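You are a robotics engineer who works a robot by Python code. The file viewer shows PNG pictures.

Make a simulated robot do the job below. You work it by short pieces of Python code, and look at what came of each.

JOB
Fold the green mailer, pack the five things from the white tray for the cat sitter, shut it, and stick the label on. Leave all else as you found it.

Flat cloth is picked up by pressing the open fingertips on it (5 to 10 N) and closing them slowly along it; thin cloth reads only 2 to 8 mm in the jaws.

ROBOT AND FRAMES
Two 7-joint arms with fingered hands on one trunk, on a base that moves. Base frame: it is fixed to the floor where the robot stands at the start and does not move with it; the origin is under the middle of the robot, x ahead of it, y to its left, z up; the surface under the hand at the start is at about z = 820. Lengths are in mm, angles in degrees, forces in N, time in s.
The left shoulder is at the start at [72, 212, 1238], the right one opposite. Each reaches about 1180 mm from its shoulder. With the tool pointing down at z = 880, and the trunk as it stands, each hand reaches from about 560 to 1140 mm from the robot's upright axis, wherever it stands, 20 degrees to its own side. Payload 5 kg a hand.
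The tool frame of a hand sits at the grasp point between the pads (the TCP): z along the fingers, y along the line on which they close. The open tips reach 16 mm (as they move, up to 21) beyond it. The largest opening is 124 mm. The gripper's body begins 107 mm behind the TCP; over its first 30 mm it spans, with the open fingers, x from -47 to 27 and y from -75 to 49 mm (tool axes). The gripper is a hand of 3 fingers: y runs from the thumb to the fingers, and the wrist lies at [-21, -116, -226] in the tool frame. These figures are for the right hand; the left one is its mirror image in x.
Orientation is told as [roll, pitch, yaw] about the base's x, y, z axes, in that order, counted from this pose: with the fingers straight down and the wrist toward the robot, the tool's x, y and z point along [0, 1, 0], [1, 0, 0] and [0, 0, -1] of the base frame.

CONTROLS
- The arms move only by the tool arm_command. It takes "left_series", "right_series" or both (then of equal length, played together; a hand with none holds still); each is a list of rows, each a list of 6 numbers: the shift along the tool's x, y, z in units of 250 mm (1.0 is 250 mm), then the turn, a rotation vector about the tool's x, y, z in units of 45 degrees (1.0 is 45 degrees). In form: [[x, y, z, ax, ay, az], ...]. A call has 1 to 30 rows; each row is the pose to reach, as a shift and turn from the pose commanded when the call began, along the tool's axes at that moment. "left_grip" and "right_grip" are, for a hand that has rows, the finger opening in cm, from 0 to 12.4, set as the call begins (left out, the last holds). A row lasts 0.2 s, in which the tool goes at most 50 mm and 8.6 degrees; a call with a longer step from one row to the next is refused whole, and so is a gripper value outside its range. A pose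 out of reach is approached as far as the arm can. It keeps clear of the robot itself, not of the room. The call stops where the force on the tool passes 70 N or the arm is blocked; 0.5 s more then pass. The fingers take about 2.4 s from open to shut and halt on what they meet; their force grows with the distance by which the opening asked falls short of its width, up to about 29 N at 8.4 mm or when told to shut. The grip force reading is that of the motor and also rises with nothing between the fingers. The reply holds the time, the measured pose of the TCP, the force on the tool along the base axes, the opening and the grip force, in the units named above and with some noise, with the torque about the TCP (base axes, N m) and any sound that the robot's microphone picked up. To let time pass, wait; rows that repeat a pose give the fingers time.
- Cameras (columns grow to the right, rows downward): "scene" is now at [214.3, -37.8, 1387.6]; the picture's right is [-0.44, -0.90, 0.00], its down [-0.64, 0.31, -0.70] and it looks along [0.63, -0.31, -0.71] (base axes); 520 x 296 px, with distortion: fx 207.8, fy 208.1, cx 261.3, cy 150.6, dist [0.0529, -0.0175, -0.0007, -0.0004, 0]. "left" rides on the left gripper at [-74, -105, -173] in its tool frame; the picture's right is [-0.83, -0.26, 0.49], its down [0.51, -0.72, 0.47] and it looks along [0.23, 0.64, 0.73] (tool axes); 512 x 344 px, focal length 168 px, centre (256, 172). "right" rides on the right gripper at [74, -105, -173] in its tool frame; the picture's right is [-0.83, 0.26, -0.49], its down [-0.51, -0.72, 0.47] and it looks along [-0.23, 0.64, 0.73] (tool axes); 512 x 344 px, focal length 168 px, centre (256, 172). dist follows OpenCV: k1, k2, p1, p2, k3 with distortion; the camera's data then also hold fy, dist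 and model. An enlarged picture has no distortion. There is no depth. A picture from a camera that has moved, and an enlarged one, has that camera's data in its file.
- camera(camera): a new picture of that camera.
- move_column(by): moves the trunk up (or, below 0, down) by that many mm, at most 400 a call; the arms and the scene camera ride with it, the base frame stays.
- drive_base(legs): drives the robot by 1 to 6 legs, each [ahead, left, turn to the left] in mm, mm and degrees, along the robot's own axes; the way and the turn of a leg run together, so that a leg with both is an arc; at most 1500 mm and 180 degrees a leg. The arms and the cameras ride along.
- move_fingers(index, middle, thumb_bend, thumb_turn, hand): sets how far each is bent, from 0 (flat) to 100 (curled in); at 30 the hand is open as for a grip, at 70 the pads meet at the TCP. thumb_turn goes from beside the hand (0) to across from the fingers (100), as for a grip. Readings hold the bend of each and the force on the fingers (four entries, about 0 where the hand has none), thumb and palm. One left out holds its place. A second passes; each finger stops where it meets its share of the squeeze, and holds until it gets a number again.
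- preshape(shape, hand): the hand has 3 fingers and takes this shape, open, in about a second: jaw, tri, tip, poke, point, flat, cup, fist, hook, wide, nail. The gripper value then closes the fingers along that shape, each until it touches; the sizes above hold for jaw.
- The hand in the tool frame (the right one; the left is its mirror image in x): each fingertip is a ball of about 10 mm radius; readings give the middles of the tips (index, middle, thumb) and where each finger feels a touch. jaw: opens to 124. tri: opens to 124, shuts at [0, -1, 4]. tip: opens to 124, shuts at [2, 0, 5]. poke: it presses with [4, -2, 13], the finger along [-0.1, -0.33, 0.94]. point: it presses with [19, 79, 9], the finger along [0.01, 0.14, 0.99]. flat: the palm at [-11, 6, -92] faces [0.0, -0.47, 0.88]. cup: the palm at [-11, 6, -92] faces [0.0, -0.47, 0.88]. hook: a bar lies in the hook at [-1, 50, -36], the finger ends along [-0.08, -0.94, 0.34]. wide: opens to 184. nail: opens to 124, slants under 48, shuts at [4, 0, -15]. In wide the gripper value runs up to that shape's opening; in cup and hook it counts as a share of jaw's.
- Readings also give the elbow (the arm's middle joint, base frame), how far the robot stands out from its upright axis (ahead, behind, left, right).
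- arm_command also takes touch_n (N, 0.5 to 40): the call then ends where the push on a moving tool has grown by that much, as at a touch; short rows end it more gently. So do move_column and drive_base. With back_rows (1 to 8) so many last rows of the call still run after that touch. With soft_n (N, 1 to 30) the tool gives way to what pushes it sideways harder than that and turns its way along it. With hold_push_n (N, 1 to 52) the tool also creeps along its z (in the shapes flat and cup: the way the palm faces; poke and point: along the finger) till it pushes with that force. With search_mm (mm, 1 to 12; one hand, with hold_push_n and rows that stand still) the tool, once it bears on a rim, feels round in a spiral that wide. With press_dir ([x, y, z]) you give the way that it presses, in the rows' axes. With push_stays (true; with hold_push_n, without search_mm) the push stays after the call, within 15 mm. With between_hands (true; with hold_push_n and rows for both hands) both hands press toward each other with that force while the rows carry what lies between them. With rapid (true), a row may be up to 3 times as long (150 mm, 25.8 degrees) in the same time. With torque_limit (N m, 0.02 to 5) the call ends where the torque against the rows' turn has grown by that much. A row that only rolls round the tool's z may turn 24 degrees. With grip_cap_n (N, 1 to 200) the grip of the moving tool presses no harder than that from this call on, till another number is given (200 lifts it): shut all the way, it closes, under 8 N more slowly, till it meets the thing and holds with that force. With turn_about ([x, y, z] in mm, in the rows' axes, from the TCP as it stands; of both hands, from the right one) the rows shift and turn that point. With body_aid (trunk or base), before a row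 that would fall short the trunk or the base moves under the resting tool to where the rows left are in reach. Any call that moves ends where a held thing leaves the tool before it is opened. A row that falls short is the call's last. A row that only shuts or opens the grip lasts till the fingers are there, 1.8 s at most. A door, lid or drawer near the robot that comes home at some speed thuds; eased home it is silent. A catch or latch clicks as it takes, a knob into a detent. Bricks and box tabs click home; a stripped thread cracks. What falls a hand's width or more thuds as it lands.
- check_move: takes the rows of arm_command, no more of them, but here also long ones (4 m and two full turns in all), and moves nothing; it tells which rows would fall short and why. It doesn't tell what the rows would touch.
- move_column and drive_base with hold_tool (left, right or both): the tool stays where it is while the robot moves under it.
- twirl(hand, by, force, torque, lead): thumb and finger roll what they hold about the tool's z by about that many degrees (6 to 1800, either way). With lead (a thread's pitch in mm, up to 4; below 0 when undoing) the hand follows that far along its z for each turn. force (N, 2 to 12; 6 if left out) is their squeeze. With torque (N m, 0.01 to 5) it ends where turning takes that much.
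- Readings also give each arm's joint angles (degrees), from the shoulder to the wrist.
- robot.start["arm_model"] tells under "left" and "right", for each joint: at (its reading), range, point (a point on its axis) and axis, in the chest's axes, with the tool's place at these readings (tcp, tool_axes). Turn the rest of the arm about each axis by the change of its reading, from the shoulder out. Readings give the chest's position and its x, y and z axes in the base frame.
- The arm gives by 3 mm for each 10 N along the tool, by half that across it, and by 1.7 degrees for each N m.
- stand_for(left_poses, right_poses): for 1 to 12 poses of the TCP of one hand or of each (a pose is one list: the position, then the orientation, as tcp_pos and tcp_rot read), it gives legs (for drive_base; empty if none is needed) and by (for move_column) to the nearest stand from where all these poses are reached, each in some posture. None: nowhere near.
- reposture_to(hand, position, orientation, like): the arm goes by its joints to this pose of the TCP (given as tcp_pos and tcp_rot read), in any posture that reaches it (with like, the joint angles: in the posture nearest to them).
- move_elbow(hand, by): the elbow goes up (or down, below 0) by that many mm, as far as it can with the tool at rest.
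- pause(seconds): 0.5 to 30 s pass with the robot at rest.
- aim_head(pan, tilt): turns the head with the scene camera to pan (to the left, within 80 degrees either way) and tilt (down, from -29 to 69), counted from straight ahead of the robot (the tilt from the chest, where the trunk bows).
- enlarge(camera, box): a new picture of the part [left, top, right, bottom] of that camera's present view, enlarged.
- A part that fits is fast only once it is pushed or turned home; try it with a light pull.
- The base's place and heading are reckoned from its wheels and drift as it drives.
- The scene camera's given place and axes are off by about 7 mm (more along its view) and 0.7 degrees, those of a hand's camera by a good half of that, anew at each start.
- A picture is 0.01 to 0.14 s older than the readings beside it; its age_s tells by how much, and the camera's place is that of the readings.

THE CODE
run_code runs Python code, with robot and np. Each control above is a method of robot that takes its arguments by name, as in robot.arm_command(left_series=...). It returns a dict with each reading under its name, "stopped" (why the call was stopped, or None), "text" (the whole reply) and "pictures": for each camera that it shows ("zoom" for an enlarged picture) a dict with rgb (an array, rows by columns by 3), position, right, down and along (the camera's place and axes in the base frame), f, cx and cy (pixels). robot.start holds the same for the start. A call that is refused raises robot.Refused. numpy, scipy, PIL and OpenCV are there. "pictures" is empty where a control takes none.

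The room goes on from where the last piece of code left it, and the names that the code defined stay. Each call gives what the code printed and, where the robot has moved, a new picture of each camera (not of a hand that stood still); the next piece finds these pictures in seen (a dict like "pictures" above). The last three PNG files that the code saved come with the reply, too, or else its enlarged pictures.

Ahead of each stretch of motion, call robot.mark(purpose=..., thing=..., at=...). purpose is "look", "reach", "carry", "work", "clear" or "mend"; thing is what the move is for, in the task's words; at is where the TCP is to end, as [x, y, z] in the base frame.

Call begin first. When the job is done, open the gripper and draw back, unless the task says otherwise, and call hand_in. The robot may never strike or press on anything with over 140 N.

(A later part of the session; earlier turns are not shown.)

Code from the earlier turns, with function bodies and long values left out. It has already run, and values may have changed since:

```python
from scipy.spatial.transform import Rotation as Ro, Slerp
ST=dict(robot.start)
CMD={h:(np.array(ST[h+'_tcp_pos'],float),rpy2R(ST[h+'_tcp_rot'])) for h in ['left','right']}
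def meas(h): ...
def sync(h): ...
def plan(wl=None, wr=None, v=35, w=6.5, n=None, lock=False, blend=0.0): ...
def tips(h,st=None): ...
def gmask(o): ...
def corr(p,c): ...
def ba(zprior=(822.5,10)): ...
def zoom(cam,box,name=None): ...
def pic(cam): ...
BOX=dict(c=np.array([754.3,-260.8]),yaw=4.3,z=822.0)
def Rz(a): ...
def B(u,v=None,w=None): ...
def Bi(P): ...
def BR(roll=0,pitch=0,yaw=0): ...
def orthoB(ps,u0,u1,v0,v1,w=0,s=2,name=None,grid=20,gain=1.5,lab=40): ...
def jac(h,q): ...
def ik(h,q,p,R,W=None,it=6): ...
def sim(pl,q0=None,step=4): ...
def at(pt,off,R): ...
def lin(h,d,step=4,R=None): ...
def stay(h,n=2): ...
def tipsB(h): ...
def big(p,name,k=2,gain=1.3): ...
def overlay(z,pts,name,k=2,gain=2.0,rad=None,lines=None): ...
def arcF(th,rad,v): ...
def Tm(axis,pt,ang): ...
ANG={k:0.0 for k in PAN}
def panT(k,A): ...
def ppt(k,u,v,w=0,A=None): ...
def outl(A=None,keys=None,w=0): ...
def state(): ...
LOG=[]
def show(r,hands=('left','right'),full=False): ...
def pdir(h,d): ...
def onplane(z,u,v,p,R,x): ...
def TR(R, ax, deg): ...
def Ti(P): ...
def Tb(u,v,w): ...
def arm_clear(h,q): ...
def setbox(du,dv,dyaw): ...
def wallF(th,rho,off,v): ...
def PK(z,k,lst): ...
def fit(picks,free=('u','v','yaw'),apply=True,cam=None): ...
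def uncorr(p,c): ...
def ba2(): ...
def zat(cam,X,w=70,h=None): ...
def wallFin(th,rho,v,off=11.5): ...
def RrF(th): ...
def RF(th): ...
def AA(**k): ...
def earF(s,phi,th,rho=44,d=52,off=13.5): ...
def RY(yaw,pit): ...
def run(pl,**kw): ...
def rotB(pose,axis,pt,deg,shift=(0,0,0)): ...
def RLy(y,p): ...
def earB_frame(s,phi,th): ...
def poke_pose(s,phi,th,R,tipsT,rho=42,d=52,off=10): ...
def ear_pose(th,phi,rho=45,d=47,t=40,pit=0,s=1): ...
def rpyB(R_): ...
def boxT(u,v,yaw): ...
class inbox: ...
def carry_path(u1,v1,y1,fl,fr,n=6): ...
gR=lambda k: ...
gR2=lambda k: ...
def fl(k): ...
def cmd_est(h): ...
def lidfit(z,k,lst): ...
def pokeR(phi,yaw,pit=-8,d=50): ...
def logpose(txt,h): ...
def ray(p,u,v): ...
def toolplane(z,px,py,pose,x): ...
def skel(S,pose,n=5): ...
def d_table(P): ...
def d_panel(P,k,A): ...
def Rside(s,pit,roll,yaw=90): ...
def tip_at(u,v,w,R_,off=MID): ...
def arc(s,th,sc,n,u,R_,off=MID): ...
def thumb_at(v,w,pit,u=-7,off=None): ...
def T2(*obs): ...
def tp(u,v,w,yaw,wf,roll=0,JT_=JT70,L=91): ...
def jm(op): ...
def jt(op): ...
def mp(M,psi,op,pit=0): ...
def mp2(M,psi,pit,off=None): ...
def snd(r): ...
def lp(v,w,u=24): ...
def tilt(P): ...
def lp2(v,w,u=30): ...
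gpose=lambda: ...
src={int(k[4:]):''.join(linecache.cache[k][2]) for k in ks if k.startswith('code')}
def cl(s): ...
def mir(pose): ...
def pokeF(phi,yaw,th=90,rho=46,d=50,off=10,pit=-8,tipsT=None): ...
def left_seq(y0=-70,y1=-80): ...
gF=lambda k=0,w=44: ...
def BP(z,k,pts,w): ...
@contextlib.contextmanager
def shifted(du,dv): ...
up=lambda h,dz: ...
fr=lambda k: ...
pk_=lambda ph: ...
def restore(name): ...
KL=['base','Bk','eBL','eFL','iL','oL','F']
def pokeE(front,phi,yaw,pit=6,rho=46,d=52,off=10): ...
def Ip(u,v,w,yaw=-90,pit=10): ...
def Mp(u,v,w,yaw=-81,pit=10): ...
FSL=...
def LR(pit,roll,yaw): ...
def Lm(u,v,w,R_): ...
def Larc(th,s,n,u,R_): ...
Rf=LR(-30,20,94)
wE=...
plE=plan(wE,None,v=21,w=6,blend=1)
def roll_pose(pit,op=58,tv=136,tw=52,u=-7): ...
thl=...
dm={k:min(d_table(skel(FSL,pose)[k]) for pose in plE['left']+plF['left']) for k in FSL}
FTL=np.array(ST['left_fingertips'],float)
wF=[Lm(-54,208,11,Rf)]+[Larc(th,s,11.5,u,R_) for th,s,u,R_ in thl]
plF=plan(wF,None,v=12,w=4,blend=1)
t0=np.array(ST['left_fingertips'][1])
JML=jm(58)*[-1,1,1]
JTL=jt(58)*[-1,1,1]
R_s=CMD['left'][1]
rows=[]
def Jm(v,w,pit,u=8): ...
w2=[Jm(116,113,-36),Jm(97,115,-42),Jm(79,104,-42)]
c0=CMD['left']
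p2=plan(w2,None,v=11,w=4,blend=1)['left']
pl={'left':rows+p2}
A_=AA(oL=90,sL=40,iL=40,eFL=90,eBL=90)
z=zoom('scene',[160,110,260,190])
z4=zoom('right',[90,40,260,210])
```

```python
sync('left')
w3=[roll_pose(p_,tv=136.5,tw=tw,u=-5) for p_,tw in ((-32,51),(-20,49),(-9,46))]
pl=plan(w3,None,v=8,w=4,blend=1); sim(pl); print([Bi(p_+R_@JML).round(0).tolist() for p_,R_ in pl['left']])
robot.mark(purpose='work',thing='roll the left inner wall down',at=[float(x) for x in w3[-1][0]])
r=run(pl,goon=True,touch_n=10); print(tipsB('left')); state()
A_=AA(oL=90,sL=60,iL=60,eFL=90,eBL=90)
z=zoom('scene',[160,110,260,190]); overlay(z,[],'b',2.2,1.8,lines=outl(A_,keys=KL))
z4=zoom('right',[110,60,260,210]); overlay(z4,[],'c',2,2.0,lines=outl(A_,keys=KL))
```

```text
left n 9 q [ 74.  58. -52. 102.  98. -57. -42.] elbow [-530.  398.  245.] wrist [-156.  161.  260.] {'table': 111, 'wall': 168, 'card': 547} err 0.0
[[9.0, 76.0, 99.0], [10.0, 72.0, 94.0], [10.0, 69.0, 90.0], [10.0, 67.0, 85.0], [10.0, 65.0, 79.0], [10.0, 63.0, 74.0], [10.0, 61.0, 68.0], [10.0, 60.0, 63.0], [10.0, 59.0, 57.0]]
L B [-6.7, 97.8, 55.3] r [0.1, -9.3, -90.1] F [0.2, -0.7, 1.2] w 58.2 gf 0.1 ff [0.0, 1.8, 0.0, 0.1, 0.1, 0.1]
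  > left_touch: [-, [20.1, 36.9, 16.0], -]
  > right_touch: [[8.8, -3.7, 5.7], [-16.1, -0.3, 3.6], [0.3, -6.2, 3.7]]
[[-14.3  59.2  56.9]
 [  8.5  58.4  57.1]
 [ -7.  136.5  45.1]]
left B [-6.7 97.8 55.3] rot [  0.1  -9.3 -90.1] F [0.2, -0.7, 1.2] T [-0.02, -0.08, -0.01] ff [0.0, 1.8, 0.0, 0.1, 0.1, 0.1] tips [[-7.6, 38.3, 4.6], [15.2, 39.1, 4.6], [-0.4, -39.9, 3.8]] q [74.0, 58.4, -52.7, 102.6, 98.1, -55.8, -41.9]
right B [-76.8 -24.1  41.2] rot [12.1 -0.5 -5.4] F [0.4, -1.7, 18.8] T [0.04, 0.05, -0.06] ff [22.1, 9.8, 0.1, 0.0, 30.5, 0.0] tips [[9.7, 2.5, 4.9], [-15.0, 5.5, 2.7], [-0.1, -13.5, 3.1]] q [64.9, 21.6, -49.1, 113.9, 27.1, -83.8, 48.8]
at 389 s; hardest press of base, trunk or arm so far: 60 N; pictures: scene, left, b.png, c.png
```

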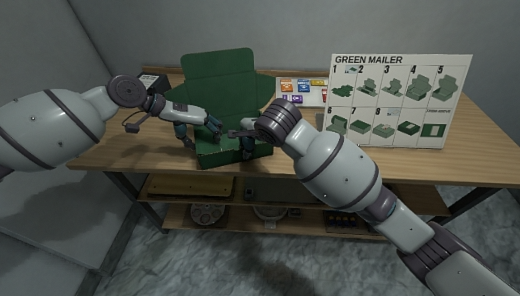

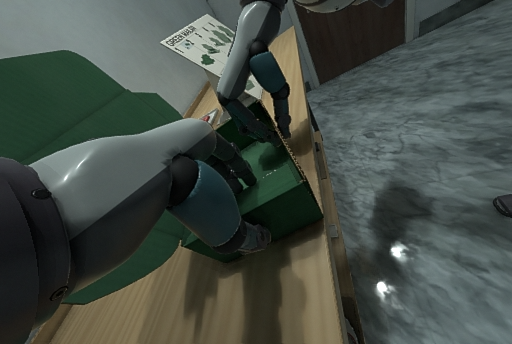

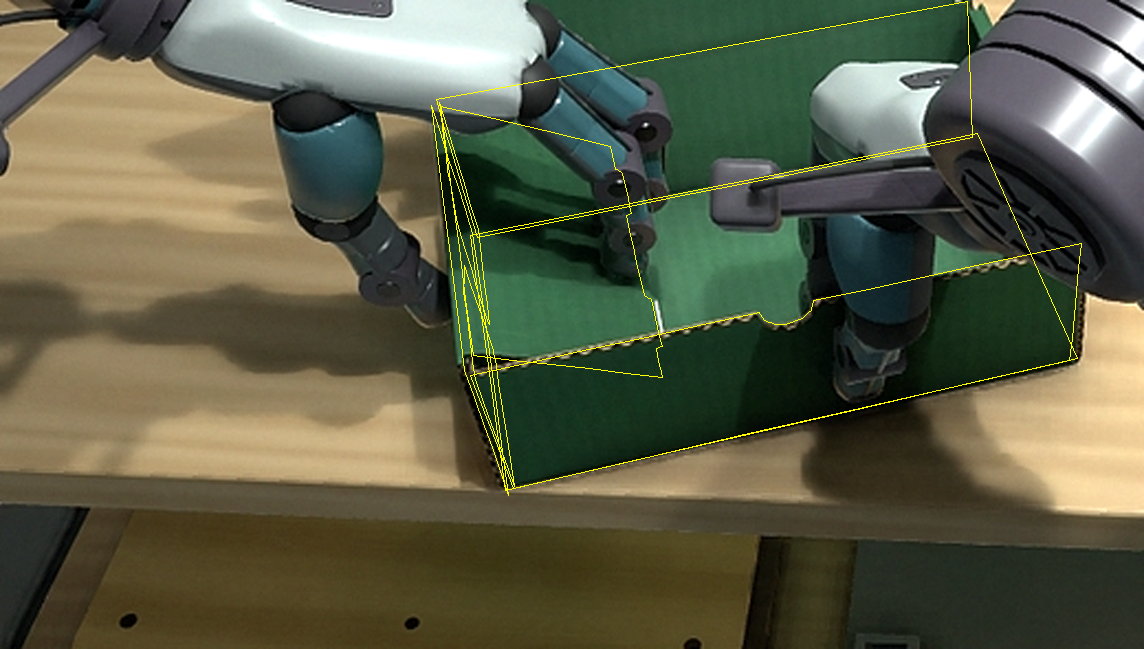

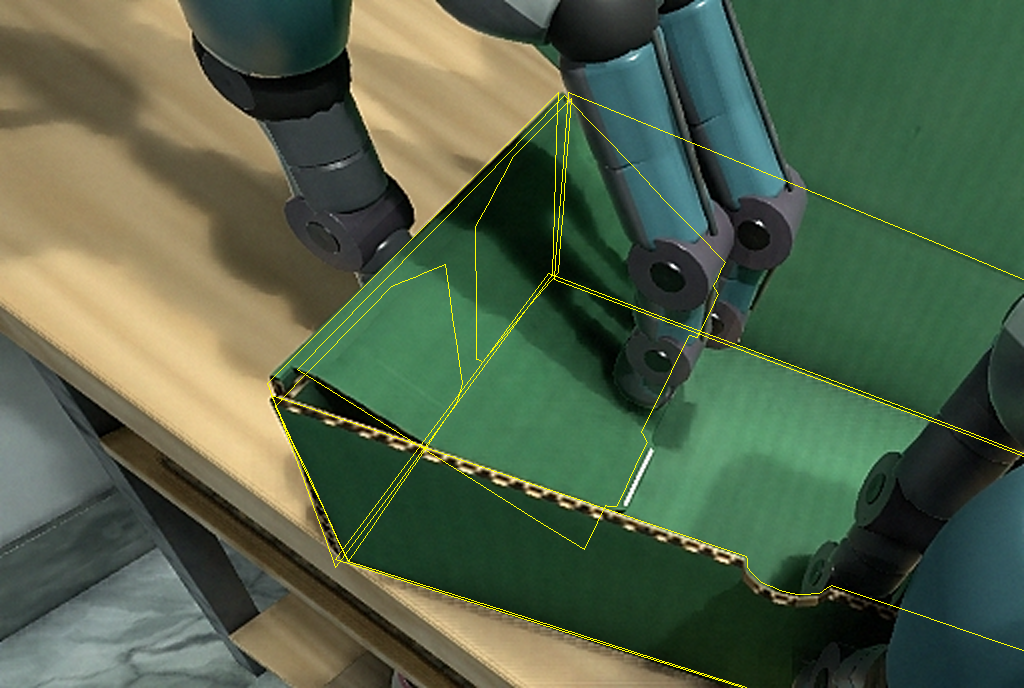

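```python
sync('left')
rows=[]
for op,pit,tw,u in ((50,-6,43,-11),(41,-3,39,-16),(32,-1,35,-22),(23,0,31,-27),(15,0,28,-32),(9,0,26,-35),(9,0,25,-36)):
    rows.append(roll_pose(pit,op=op,tv=136.3,tw=tw,u=u)); print(Bi(rows[-1][0]).round(0),Bi(rows[-1][0]+rows[-1][1]@(jm(op)*[-1,1,1])).round(0))
robot.mark(purpose='work',thing='press the left inner wall out against the ears',at=[float(x) for x in rows[-1][0]])
r=run({'left':rows},goon=True,hold=2,left_grip=0,grip_cap_n=10); print(tipsB('left'),snd(r)); state()
A_=AA(oL=90,sL=70,iL=108,eFL=90,eBL=90)
z=zoom('scene',[160,110,260,190]); overlay(z,[],'b',2.2,1.8,lines=outl(A_,keys=KL))
z4=zoom('right',[110,60,260,210]); overlay(z4,[],'c',2,2.2,lines=outl(A_,keys=KL))
```

```text
[-11. 101.  50.] [ 4. 67. 49.]
[-16. 106.  44.] [-1. 75. 41.]
[-22. 110.  39.] [-7. 84. 35.]
[-27. 114.  34.] [-12.  93.  30.]
[-32. 118.  31.] [-17. 101.  27.]
[-35. 121.  29.] [-20. 107.  25.]
[-36. 121.  28.] [-21. 107.  24.]
L B [-35.8, 119.7, 28.7] r [-0.2, 0.1, -90.2] F [1.4, -0.8, 1.0] w 38.1 gf 0.0 ff [1.0, 0.6, 0.0, 0.0, 0.0, 0.1]
  > left_touch: [[-7.5, 31.5, 9.8], [16.1, 31.0, 8.8], -]
  > right_touch: [[8.7, -3.3, 5.6], [-16.4, -1.9, 3.9], [-0.7, -6.1, 2.8]]
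[[-43.5  82.   22.3]
 [-20.   80.8  23.6]
 [-36.9 139.4  25.3]] []
left B [-35.8 119.7  28.7] rot [ -0.2   0.1 -90.2] F [1.4, -0.8, 1.0] T [-0.03, -0.02, -0.02] ff [1.0, 0.6, 0.0, 0.0, 0.0, 0.1] tips [[-7.6, 37.7, 6.4], [15.9, 38.9, 5.0], [-1.2, -19.7, 3.4]] q [75.0, 59.8, -56.3, 106.8, 90.0, -60.3, -34.7]
right B [-76.7 -24.2  41.1] rot [12.2 -0.5 -5.4] F [0.3, -0.3, 19.7] T [0.03, 0.05, -0.03] ff [22.1, 9.8, 0.0, 0.0, 30.5, 0.1] tips [[9.7, 2.5, 4.9], [-15.0, 5.5, 2.7], [-0.1, -13.5, 3.1]] q [64.9, 21.6, -49.1, 113.9, 27.1, -83.8, 48.8]
at 392 s; hardest press of base, trunk or arm so far: 60 N; pictures: scene, left, b.png, c.png
```

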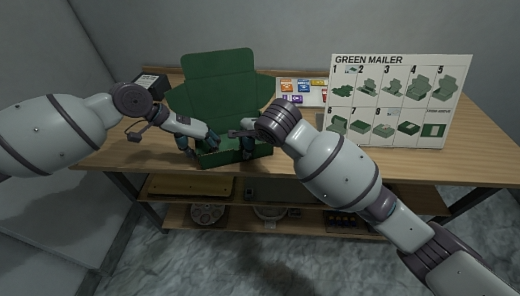

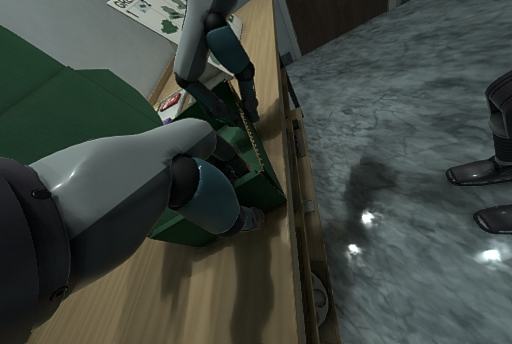

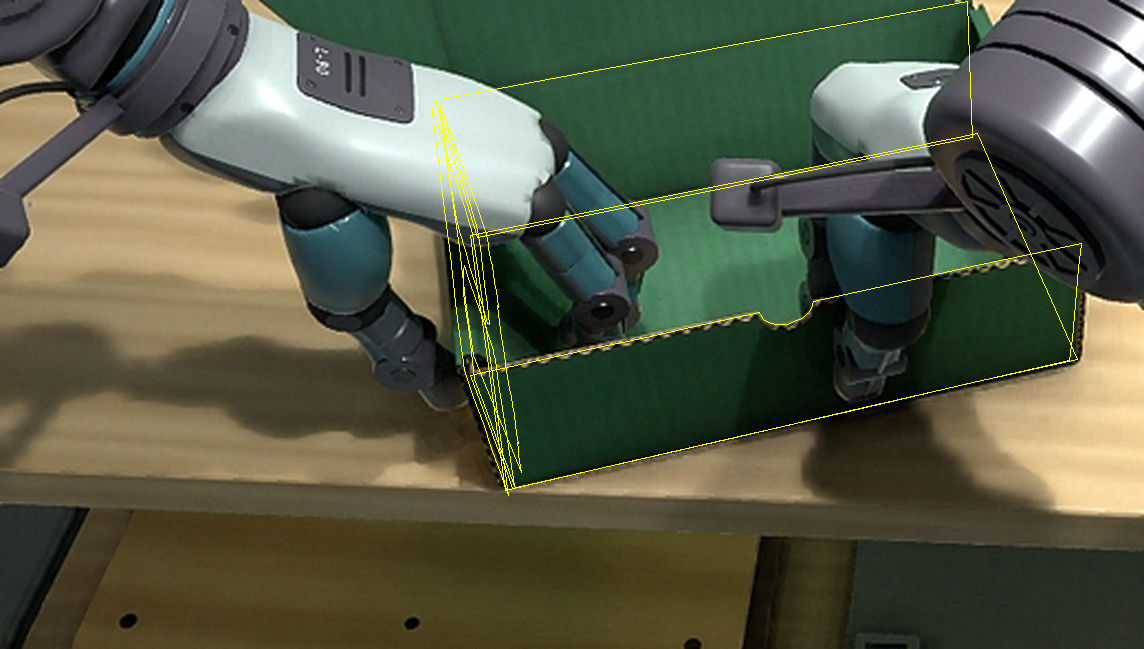

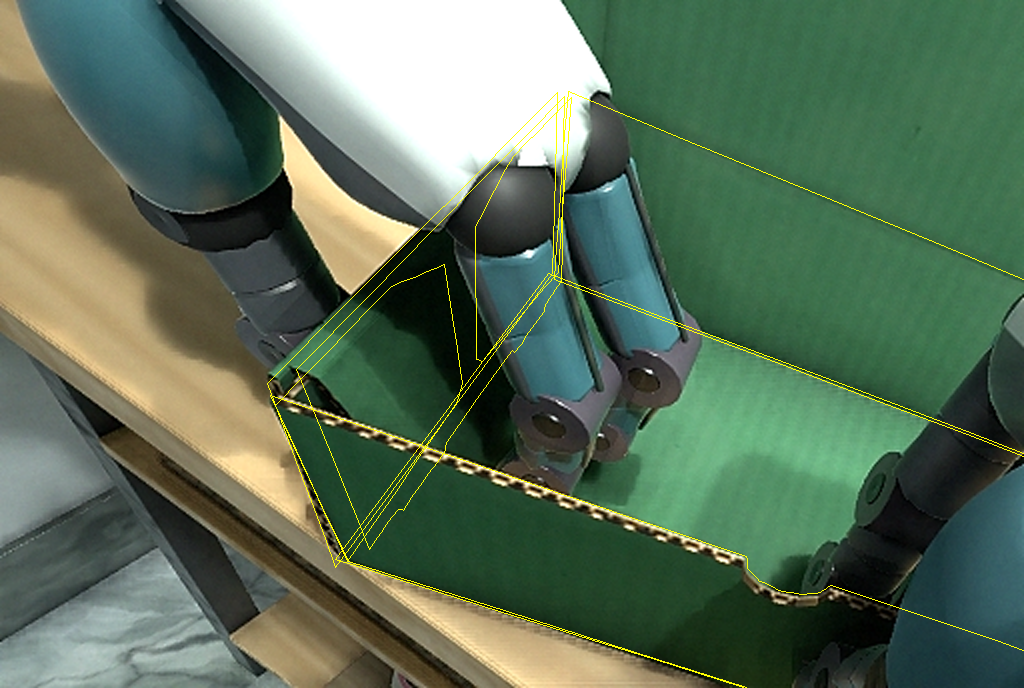

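```python
sync('left'); tg=(B(-36,120.5,28),RY(-90,0))
robot.mark(purpose='work',thing='press the left inner wall out against the ears',at=[float(x) for x in tg[0]])
r=run({'left':[tg]*7},goon=True,left_grip=0,grip_cap_n=10); print(tipsB('left'),snd(r)); state()
z=zoom('scene',[160,110,260,190]); overlay(z,[],'b',2.2,1.8,lines=outl(A_,keys=KL))
z4=zoom('right',[110,60,260,210]); overlay(z4,[],'c',2,2.2,lines=outl(A_,keys=KL))
```

```text
L B [-35.4, 122.3, 27.2] r [-0.2, 0.1, -89.8] F [-1.0, 3.4, 0.1] w 30.0 gf 9.6 ff [1.9, 0.4, 0.0, 0.0, 6.1, 0.1]
  > left_touch: [[-7.6, 24.3, 6.7], [17.1, 24.5, 7.1], [-0.6, -3.1, 2.1]]
  > right_touch: [[9.5, -2.7, 5.5], [-16.0, -1.1, 3.3], [-0.3, -6.5, 2.4]]
[[-43.1  91.5  21.9]
 [-19.1  89.1  22.9]
 [-35.5 133.4  25.8]] []
left B [-35.4 122.3  27.2] rot [ -0.2   0.1 -89.8] F [-1.0, 3.4, 0.1] T [0.01, 0.03, -0.03] ff [1.9, 0.4, 0.0, 0.0, 6.1, 0.1] tips [[-7.8, 30.8, 5.3], [16.1, 33.3, 4.2], [-0.1, -11.0, 1.4]] q [74.8, 60.0, -56.3, 107.0, 89.7, -60.0, -34.2]
right B [-76.7 -24.2  41.1] rot [12.1 -0.5 -5.4] F [0.0, -0.8, 19.8] T [0.06, 0.07, -0.04] ff [21.9, 9.7, 0.0, 0.0, 30.7, 0.0] tips [[9.7, 2.5, 4.9], [-15.0, 5.5, 2.7], [-0.1, -13.5, 3.1]] q [64.9, 21.6, -49.1, 113.9, 27.1, -83.8, 48.8]
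at 394 s; hardest press of base, trunk or arm so far: 60 N; pictures: scene, left, b.png, c.png
```

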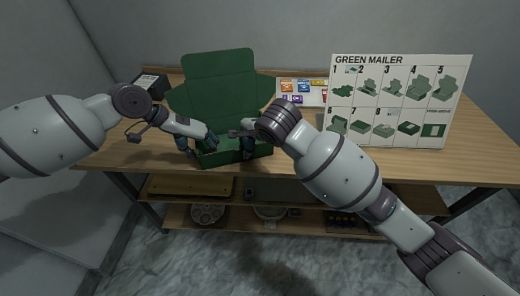

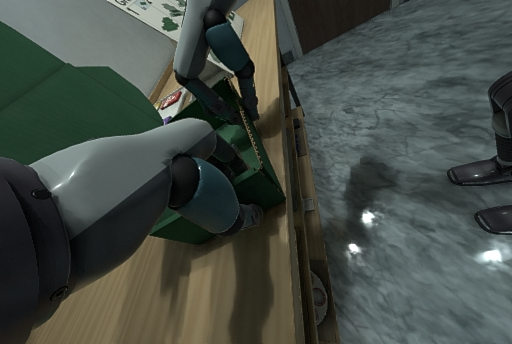

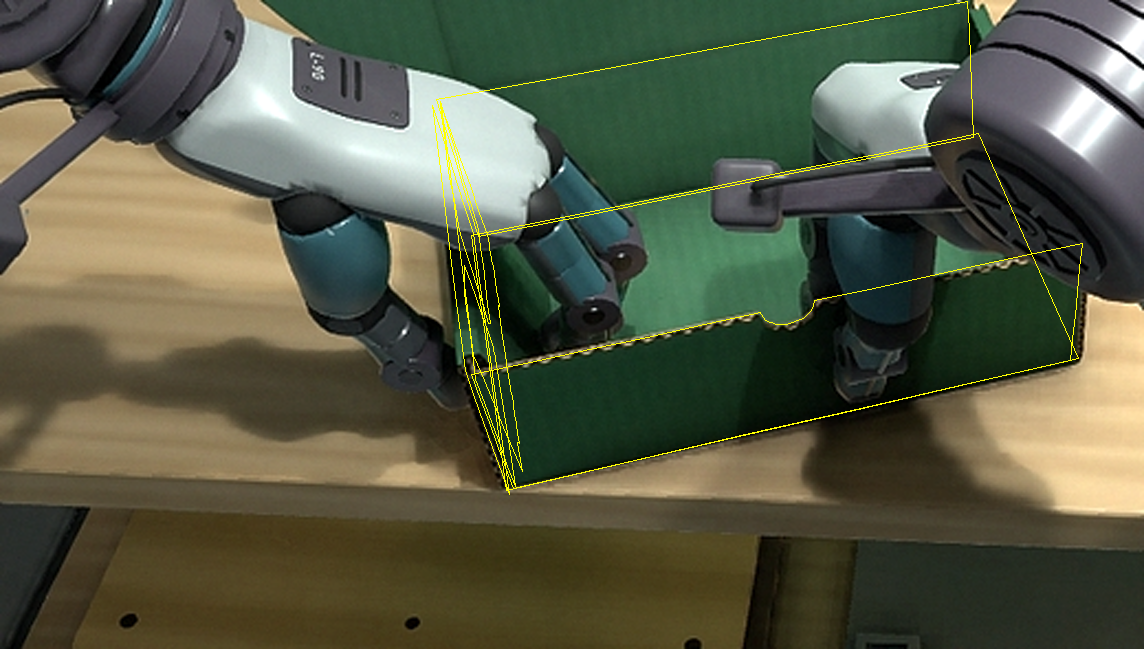

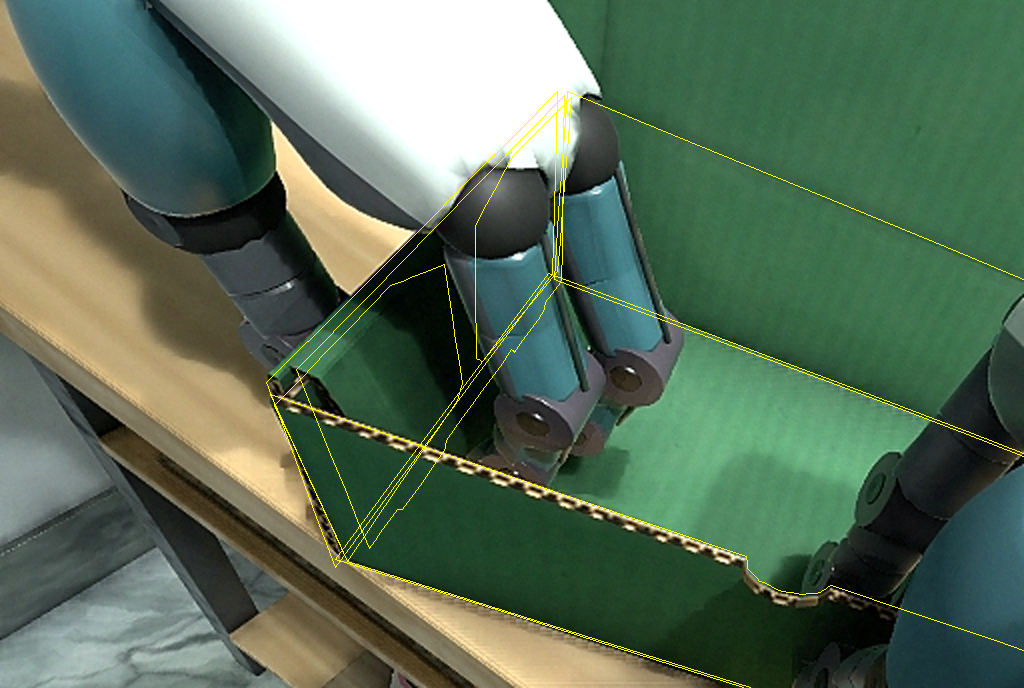

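```python
sync('left'); rows=[(B(-36,v,w),RY(-90,0)) for v,w in ((124,27.5),(126,27),(128,27),(128,27),(128,27),(127,27),(126,27),(126,27))]
robot.mark(purpose='work',thing='press the left inner wall out against the ears',at=[float(x) for x in rows[-1][0]])
r=run({'left':rows},goon=True,left_grip=0,grip_cap_n=13); print(tipsB('left'),snd(r)); state()
z=zoom('scene',[160,110,260,190]); overlay(z,[],'b',2.2,1.8,lines=outl(A_,keys=KL))
z4=zoom('right',[110,60,260,210]); overlay(z4,[],'c',2,2.2,lines=outl(A_,keys=KL))
```

```text
L B [-35.3, 124.3, 27.1] r [0.5, -0.1, -90.0] F [1.2, -0.5, 0.4] w 29.7 gf 13.7 ff [5.7, 1.6, 0.1, 0.1, 6.6, 0.1]
  > left_touch: [[-8.5, 25.2, 6.9], [16.2, 25.0, 6.1], [0.3, -0.9, 2.2]]
  > right_touch: [[9.3, -3.0, 4.9], [-15.8, -1.4, 4.1], [-0.1, -6.1, 2.3]]
[[-43.7  93.7  22.8]
 [-19.1  91.   23.1]
 [-35.1 133.5  25. ]] []
left B [-35.3 124.3  27.1] rot [  0.5  -0.1 -90. ] F [1.2, -0.5, 0.4] T [-0.08, 0.01, 0.03] ff [5.7, 1.6, 0.1, 0.1, 6.6, 0.1] tips [[-8.5, 30.6, 4.3], [16.1, 33.3, 4.2], [0.2, -9.2, 2.1]] q [74.4, 60.5, -56.1, 107.3, 89.8, -59.5, -35.2]
right B [-76.8 -24.1  41.1] rot [12.2 -0.5 -5.3] F [-1.4, -0.4, 19.9] T [0.04, 0.05, -0.04] ff [21.9, 9.8, 0.0, 0.0, 30.7, 0.1] tips [[9.7, 2.5, 4.9], [-15.0, 5.5, 2.7], [-0.1, -13.5, 3.1]] q [64.9, 21.6, -49.1, 113.9, 27.1, -83.8, 48.8]
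at 395 s; hardest press of base, trunk or arm so far: 60 N; pictures: scene, b.png, c.png
```

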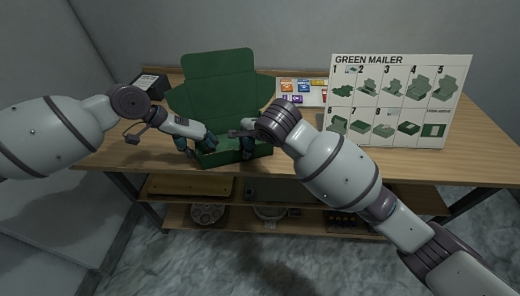

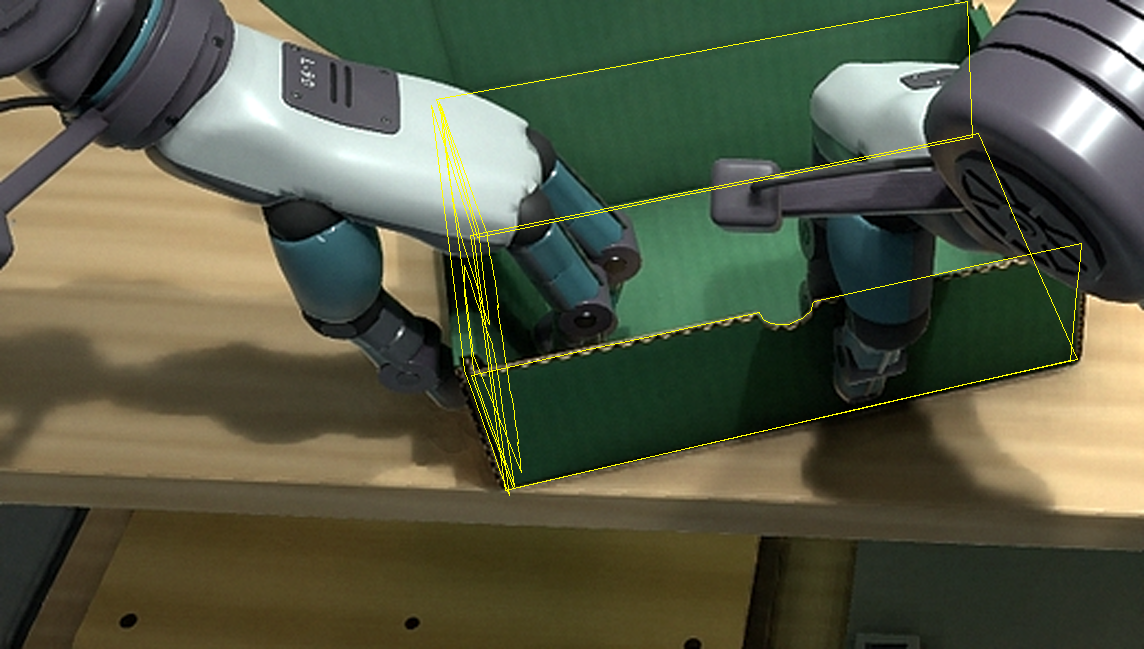

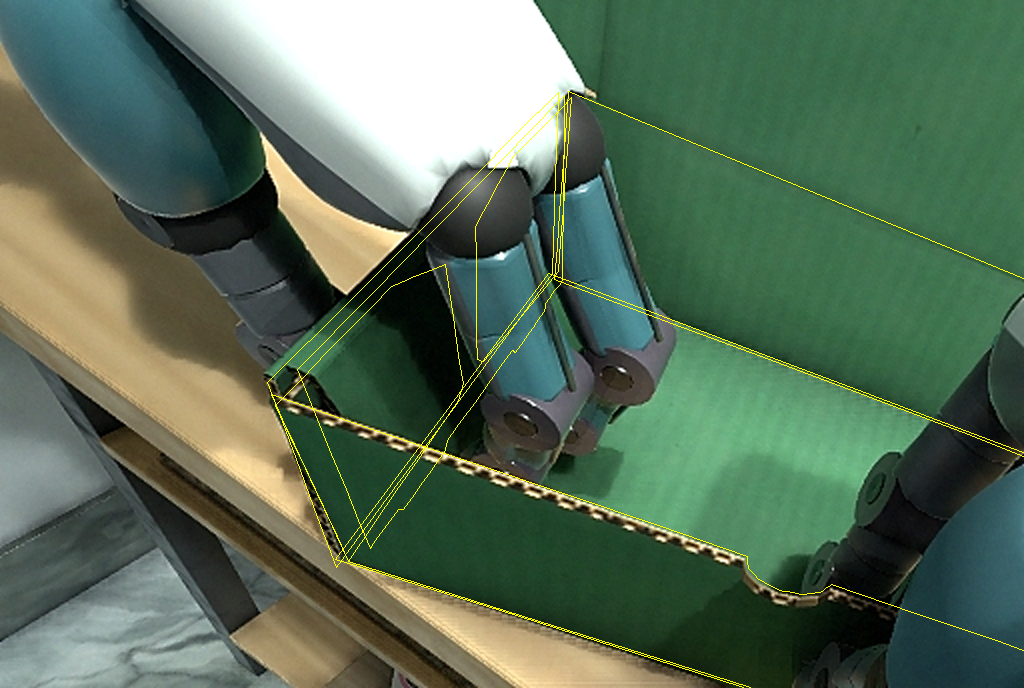

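```python
sync('left'); rows=[(B(-36,v,w),RY(-90,0)) for v,w in ((124,27),(123,27),(122.5,27),(122,27),(122,27),(122,27),(122,27),(122,27))]
robot.mark(purpose='work',thing='press the left inner wall out against the ears',at=[float(x) for x in rows[-1][0]])
r=run({'left':rows},goon=True,left_grip=0,grip_cap_n=30); print(tipsB('left'),snd(r),ST['left_bend']); state()
z=zoom('scene',[160,110,260,190]); overlay(z,[],'b',2.2,1.8,lines=outl(A_,keys=KL))
z4=zoom('right',[110,60,260,210]); overlay(z4,[],'c',2,2.2,lines=outl(A_,keys=KL))
```

```text
L B [-36.3, 127.5, 26.0] r [0.1, 0.3, -89.9] F [-2.4, 11.3, 0.2] w 16.7 gf 28.9 ff [8.5, 1.9, 0.0, 0.1, 22.7, 0.0]
  > left_touch: [[-8.2, 13.3, 2.9], [15.4, 14.0, 2.7], [0.4, 3.7, 1.2]]
  > right_touch: [[9.1, -2.9, 5.1], [-15.6, -1.0, 4.1], [0.7, -6.2, 3.2]]
[[-43.7 107.6  23.1]
 [-21.5 105.2  24. ]
 [-36.6 131.9  25.2]] [] [65.0, 64.0, 72.0, 100.0]
left B [-36.3 127.5  26. ] rot [  0.1   0.3 -89.9] F [-2.4, 11.3, 0.2] T [0.03, 0.01, 0.05] ff [8.5, 1.9, 0.0, 0.1, 22.7, 0.0] tips [[-7.5, 19.9, 2.8], [14.7, 22.3, 1.9], [-0.3, -4.4, 0.8]] q [74.4, 60.5, -56.1, 107.1, 89.9, -59.9, -34.9]
right B [-75.4 -27.3  39.9] rot [12.  -0.5 -5.4] F [2.0, -4.0, 19.5] T [0.01, 0.06, 0.0] ff [22.0, 9.4, 0.0, 0.0, 31.0, 0.0] tips [[9.7, 2.5, 4.9], [-15.0, 5.5, 2.7], [-0.8, -13.4, 3.1]] q [64.9, 21.7, -49.1, 113.9, 27.1, -83.8, 48.8]
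at 397 s; hardest press of base, trunk or arm so far: 60 N; pictures: scene, left, b.png, c.png
```

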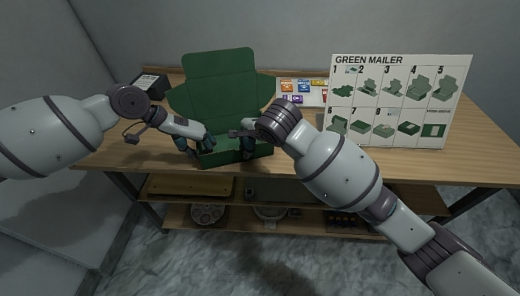

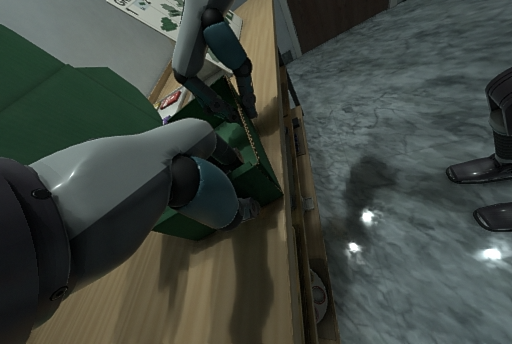

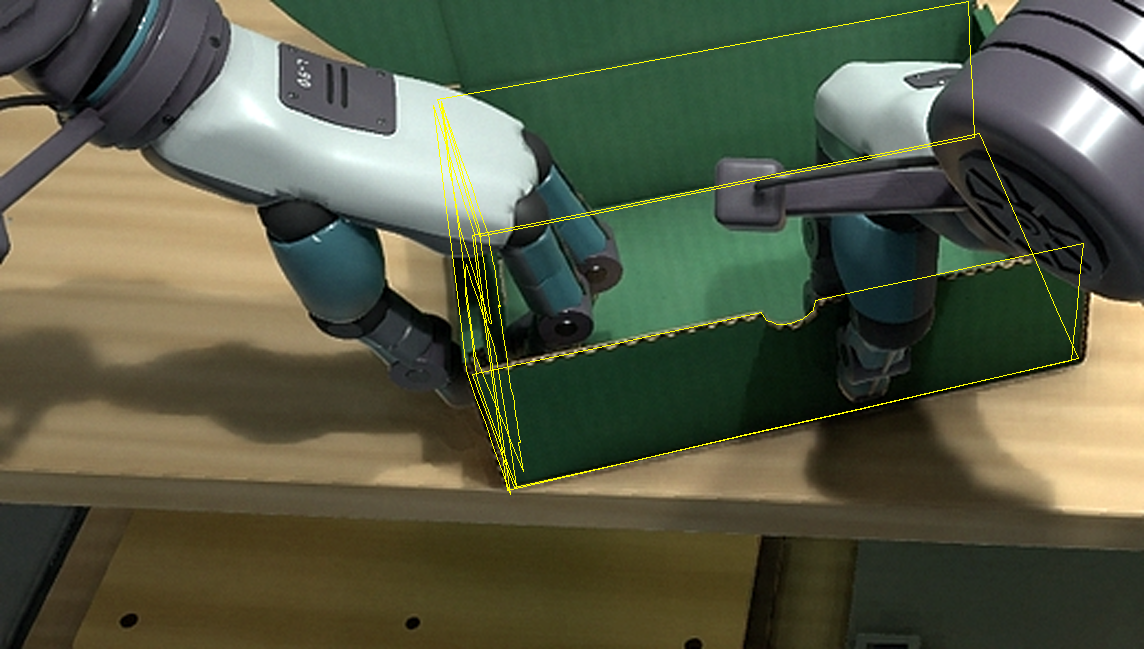

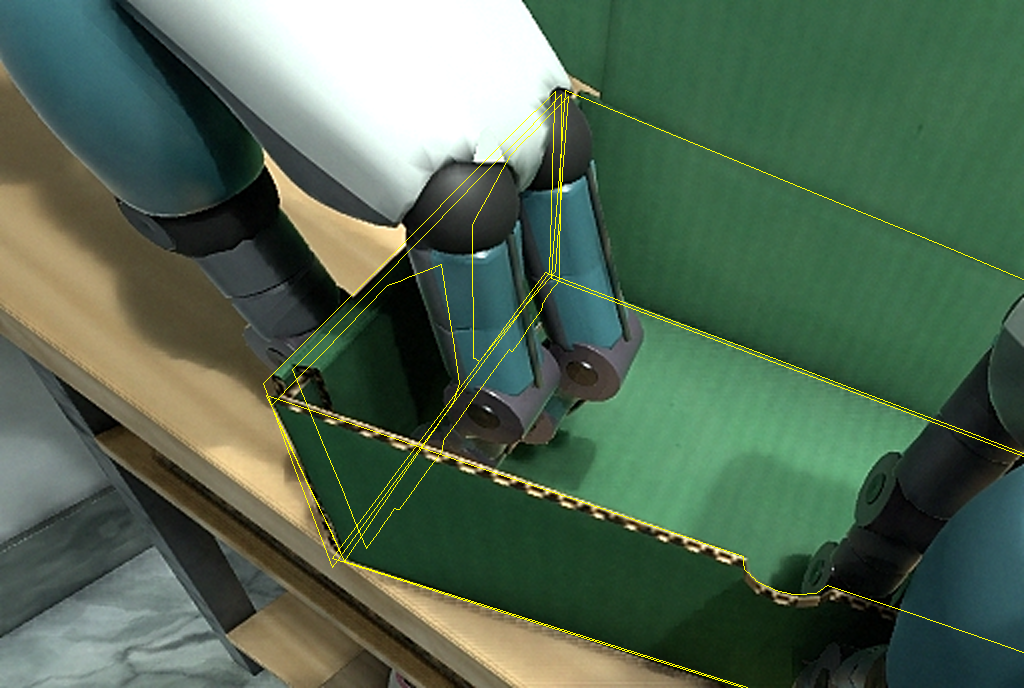

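```python
for i in (162,163,164,165): print('####',i); print(cl(src[i])[:900])
for t in LOG[-22:-14]:
    print([l for l in t.split('\n') if l.startswith(('left_tcp_pos','left_wrist_force','left_touch','heard','stopped'))])
pk=PK(z4,2,[(277,398,'F',-155.5,121),(573,90,'Bk',155.5,121),(745,560,'F',-155.5,10.8)])+PK(z,2.2,[(473,373,'F',-155.5,121),(763,314,'F',-155.5,10.8),(1084,245,'F',-155.5,-121),(970,3,'Bk',155.5,-121)])
fit(pk,free=('u','v','yaw'),apply=False)
z5=zoom('right',[135,135,185,175]); overlay(z5,[],'c',2,2.6,lines=[])
z6=zoom('scene',[192,145,212,175]); overlay(z6,[],'b',2,2.6,lines=[])
```

```text
#### 162

#### 163
pl=lin('left',[0,1.5,-13],step=2)
r=run(pl,touch_n=20); print(tipsB('left'),snd(r)); print([k for k in r.keys() if not k.startswith('left') and not k.startswith('right')]); state()

#### 164
ANG.update(AA(oR=90,sR=88,iR=92,eBR=90,eFR=90,eBL=72,F=89,Bk=85.5))
picks=PK(z2,2.2,[(268,151,'iL',72,286.5),(136,298,'iL',-72,286.5),(381,181,'oL',79,203),(241,286,'eFL',-137.5,193.5),(548,368,'F',-155.5,10.8),(594,386,'F',-155.5,-10.8),(797,549,'base',-79,-125),(811,462,'F',-155.5,-121),(498,113,'Bk',155.5,121)])
BN=boxT(0,-110,4)
Rg=RY(90,12)
gpose=lambda: (B(5,-121.5,21),RY(90,12))
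qR=sim({'right':plan(None,[(B(-68,-108,100),None),(B(5,-118,105),RY(90,10)),gpose()])['right']})
with inbox(BN):
    g2=gpose()
qR=sim({'right':[(gpose()[0]*(1-k)+g2[0]*k,Slerp([0,1],Ro.from_matrix([gpose()[1],g2[1]]))(k).as_matrix()) for k in np.linspace(0,1,8)]},q0=qR)
FL=np.array([15,112,-9.])
with inbox(BN):
    seq=[(B(-100,270,120),RY(-65,-8)),(at(B(-105,168,45),FL,RY(-75,-8)),RY(-75,-8)),(at(B(-25,90,45),FL,RY(-88,-8)),RY(-88,-8)),(at(B(-10,310,40),FL,RY(-80,-12)),RY(-80,-12)),(at(B(0,215,105),FL,RY
#### 165
import inspect
for n in ['upd','meas','sync','cmd_est','plan','run','stay','lin','pdir','chk','rows_of','sim','show','state','tipsB','at','TR','RY','rpyB','rotB','boxT','inbox','carry_path','ear_pose','poke_pose','earF','Rside','tip_at','arc','lp2','gpose','snd','logpose']:
    try:
        print(inspect.getsource(globals()[n]))
    except Exception as e:
        print(n,'ERR',e)

['left_tcp_pos: [670.9, -365.3, 922.1]', 'left_wrist_force: [-0.3, 0.5, 0.0]']
['left_tcp_pos: [667.7, -367.6, 908.4]', 'left_wrist_force: [-2.8, 1.3, 20.7]', 'left_touch: [[-13.1, 86.3, 6.0], -, -]']
['left_tcp_pos: [668.6, -369.2, 919.4]', 'left_wrist_force: [-0.6, -0.6, 0.3]']
['left_tcp_pos: [687.8, -384.4, 923.7]', 'left_wrist_force: [0.4, -0.1, 0.2]']
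['left_tcp_pos: [692.7, -373.5, 907.4]', 'left_wrist_force: [-1.3, -2.9, 28.3]', 'left_touch: [[-10.6, 77.8, 11.3], [11.1, 81.2, 13.8], -]']
['left_tcp_pos: [692.4, -373.1, 906.9]', 'left_wrist_force: [-2.1, -3.5, 45.3]', 'left_touch: [[-13.4, 73.3, 11.4], [9.7, 77.3, 14.9], -]', 'heard: click, click']
['left_tcp_pos: [714.3, -198.3, 970.5]', 'left_wrist_force: [0.2, -0.3, -0.4]']
['left_tcp_pos: [714.5, -198.1, 970.6]', 'left_wrist_force: [0.3, 0.1, 0.6]']
fit {'u': np.float64(-0.1), 'v': np.float64(-1.1), 'yaw': np.float64(-0.4)} res mm [1.6, 1.1, 0.5, 0.4, 0.6, 0.5, 1.3]
at 397 s; hardest press of base, trunk or arm so far: 60 N; pictures: c.png, b.png
```

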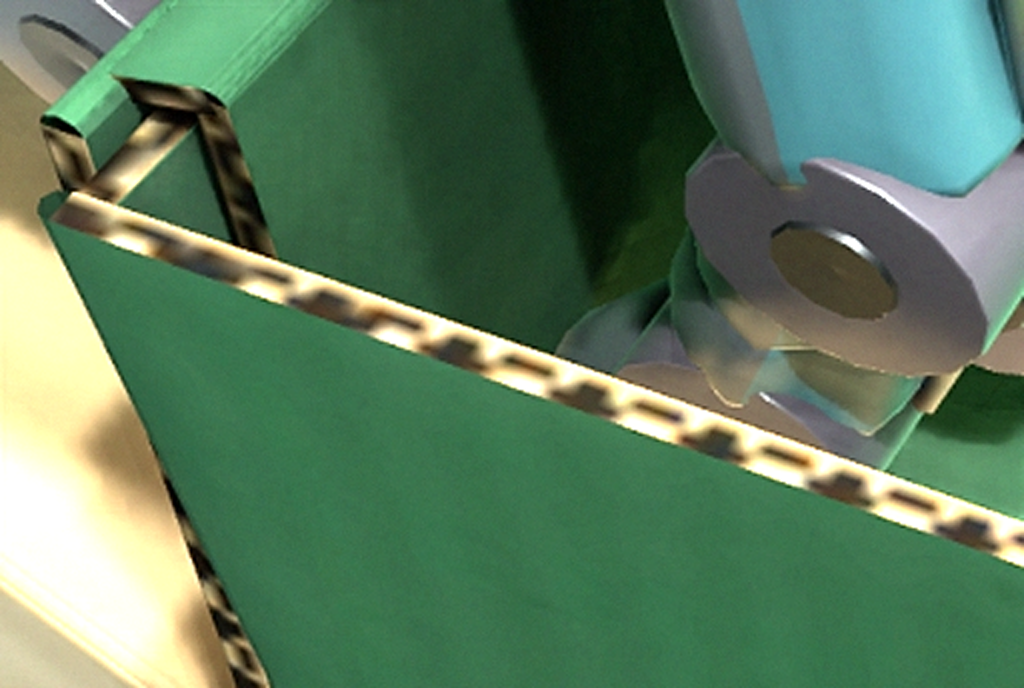

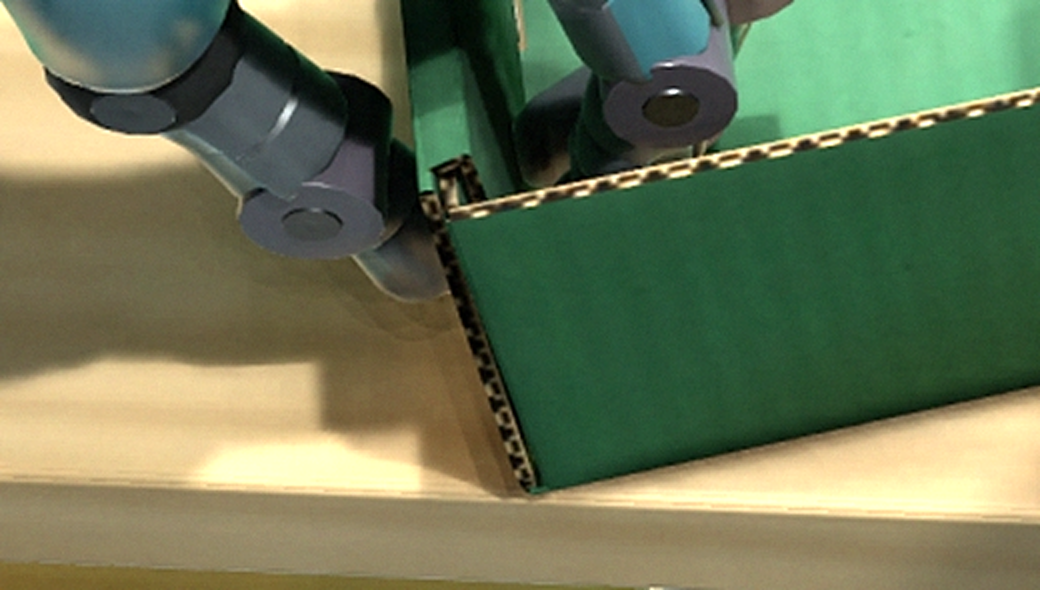

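```python
fit(pk,free=('u','v','yaw')); ANG.update(oL=90,sL=80,iL=100,eFL=90,eBL=90)
print(Bi(CMD['left'][0]))
Rpr=TR(RY(86,0),'y',-7); LCR=np.array([-3.5,70,5.])
def rp2(v,w,u=38): return (at(B(u,v,w),LCR,Rpr),Rpr)
mR=meas('right'); CMD['right']=cmd_est('right')
wr=[(mR[0]+np.array([0,0,3.]),mR[1]),(B(-72,-26,75),TR(RY(0,0),'y',11)),(B(-55,-22,108),TR(RY(20,0),'y',6)),(B(-5,8,118),TR(RY(56,0),'y',-2)),rp2(120,108),rp2(124,97)]
c0=CMD['right']; first=[(c0[0]+np.array([0,0,d]),c0[1]) for d in (3,6)]; CMD['right']=first[-1]
pr=first+plan(None,wr,v=20,w=7.5,blend=1)['right']; CMD['right']=c0
lt=(CMD['left'][0]+Rz(BOX['yaw'])@np.array([0,4.5,-6.]),CMD['left'][1])
pl={'right':pr,'left':[(0.5*(CMD['left'][0]+lt[0]),lt[1])]+[lt]*(len(pr)-1)}; sim(pl)
HP=np.array([[x,y,z_] for x in (-25,20) for y,z_ in ((72,4),(73,-14),(66,-47),(37,-97),(0,-110),(-40,-130),(-72,2),(-70,-40))]+[[74,-105,-173]],float)
HL=np.array([[x,y,z_] for x in (-20,25) for y,z_ in ((20,4),(30,-12),(39,-42),(37,-97),(10,-120),(-30,-150),(-70,-180),(-116,-226))],float)
print('hand-hand',min(np.linalg.norm((a[0]+HP@a[1].T)[:,None]-(lt[0]+HL@lt[1].T)[None],axis=2).min() for a in pr))
print('wrist-lid',d_panel([pr[-1][0]+pr[-1][1]@np.array([-21,-116,-226.])],'tuck',ANG),Bi(pr[-1][0]+pr[-1][1]@np.array([-21,-116,-226.])).round(0))
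robot.mark(purpose='reach',thing='top of the left inner wall',at=[float(x) for x in pr[-1][0]])
r=run(pl,goon=True,right_grip=12.4,left_grip=0,grip_cap_n=15); print(tipsB('left'),tipsB('right'),snd(r)); state()
z=zoom('scene',[160,100,300,190]); overlay(z,[],'b',2.2,1.8,lines=outl(ANG,keys=KL))
z4=zoom('right',[150,60,350,230]); overlay(z4,[],'c',2,2.2,lines=outl(ANG,keys=KL))
```

```text
fit {'u': np.float64(-0.1), 'v': np.float64(-1.1), 'yaw': np.float64(-0.4)} res mm [1.6, 1.1, 0.5, 0.4, 0.6, 0.5, 1.3] 
box in table frame [-88.5 -78.6   0. ] 18.98
[-36.67839704 122.83117057  27.        ]
right n 17 q [ 88.   9. -56.  78.  79. -80. -51.] elbow [-325. -460.  206.] wrist [ -55. -131.  328.] {'table': 128, 'wall': 716, 'card': 207} err 0.2
left n 17 q [ 74.  60. -56. 107.  90. -59. -36.] elbow [-540.  408.  253.] wrist [-183.  146.  247.] {'table': 173, 'wall': 169, 'card': 538} err 0.0
hand-hand 20.816238399702378
wrist-lid 86.07140329030845 [ 14. -61. 328.]
R B [26.9, 56.7, 97.7] r [-6.6, 0.0, 86.2] F [0.2, -0.1, 0.2] w 122.9 gf 0.1 ff [0.0, 0.0, 0.0, 0.1, 0.0, 0.0]
L B [-35.6, 126.6, 25.2] r [-0.1, -0.1, -89.7] F [-0.7, -0.6, 6.6] w 14.9 gf 15.0 ff [5.4, 4.0, 0.0, 0.0, 9.2, 0.0]
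  > left_touch: [[-7.7, 16.5, 4.7], [16.4, 15.8, 2.0], [0.4, 5.5, 1.7]]
[[-43.9 103.8  21.2]
 [-20.2 102.4  23.2]
 [-35.8 128.8  22.9]] [[ 22.8 127.   92.3]
 [ 47.9 127.   94.2]
 [ 22.4 -15.4  95.4]] []
left B [-35.6 126.6  25.2] rot [ -0.1  -0.1 -89.7] F [-0.7, -0.6, 6.6] T [-0.07, 0.0, -0.02] ff [5.4, 4.0, 0.0, 0.0, 9.2, 0.0] tips [[-8.5, 22.7, 4.1], [15.2, 24.3, 2.0], [-0.2, -2.2, 2.3]] q [74.1, 60.4, -56.0, 106.9, 90.3, -59.5, -35.6]
right B [26.9 56.7 97.7] rot [-6.6  0.  86.2] F [0.2, -0.1, 0.2] T [-0.05, -0.03, 0.02] ff [0.0, 0.0, 0.0, 0.1, 0.0, 0.0] tips [[9.3, 69.9, 4.4], [-15.8, 71.6, 5.4], [0.0, -72.2, 2.3]] q [87.4, 8.3, -55.6, 78.7, 77.7, -80.4, -51.0]
at 401 s; hardest press of base, trunk or arm so far: 60 N; pictures: scene, right, b.png, c.png
```

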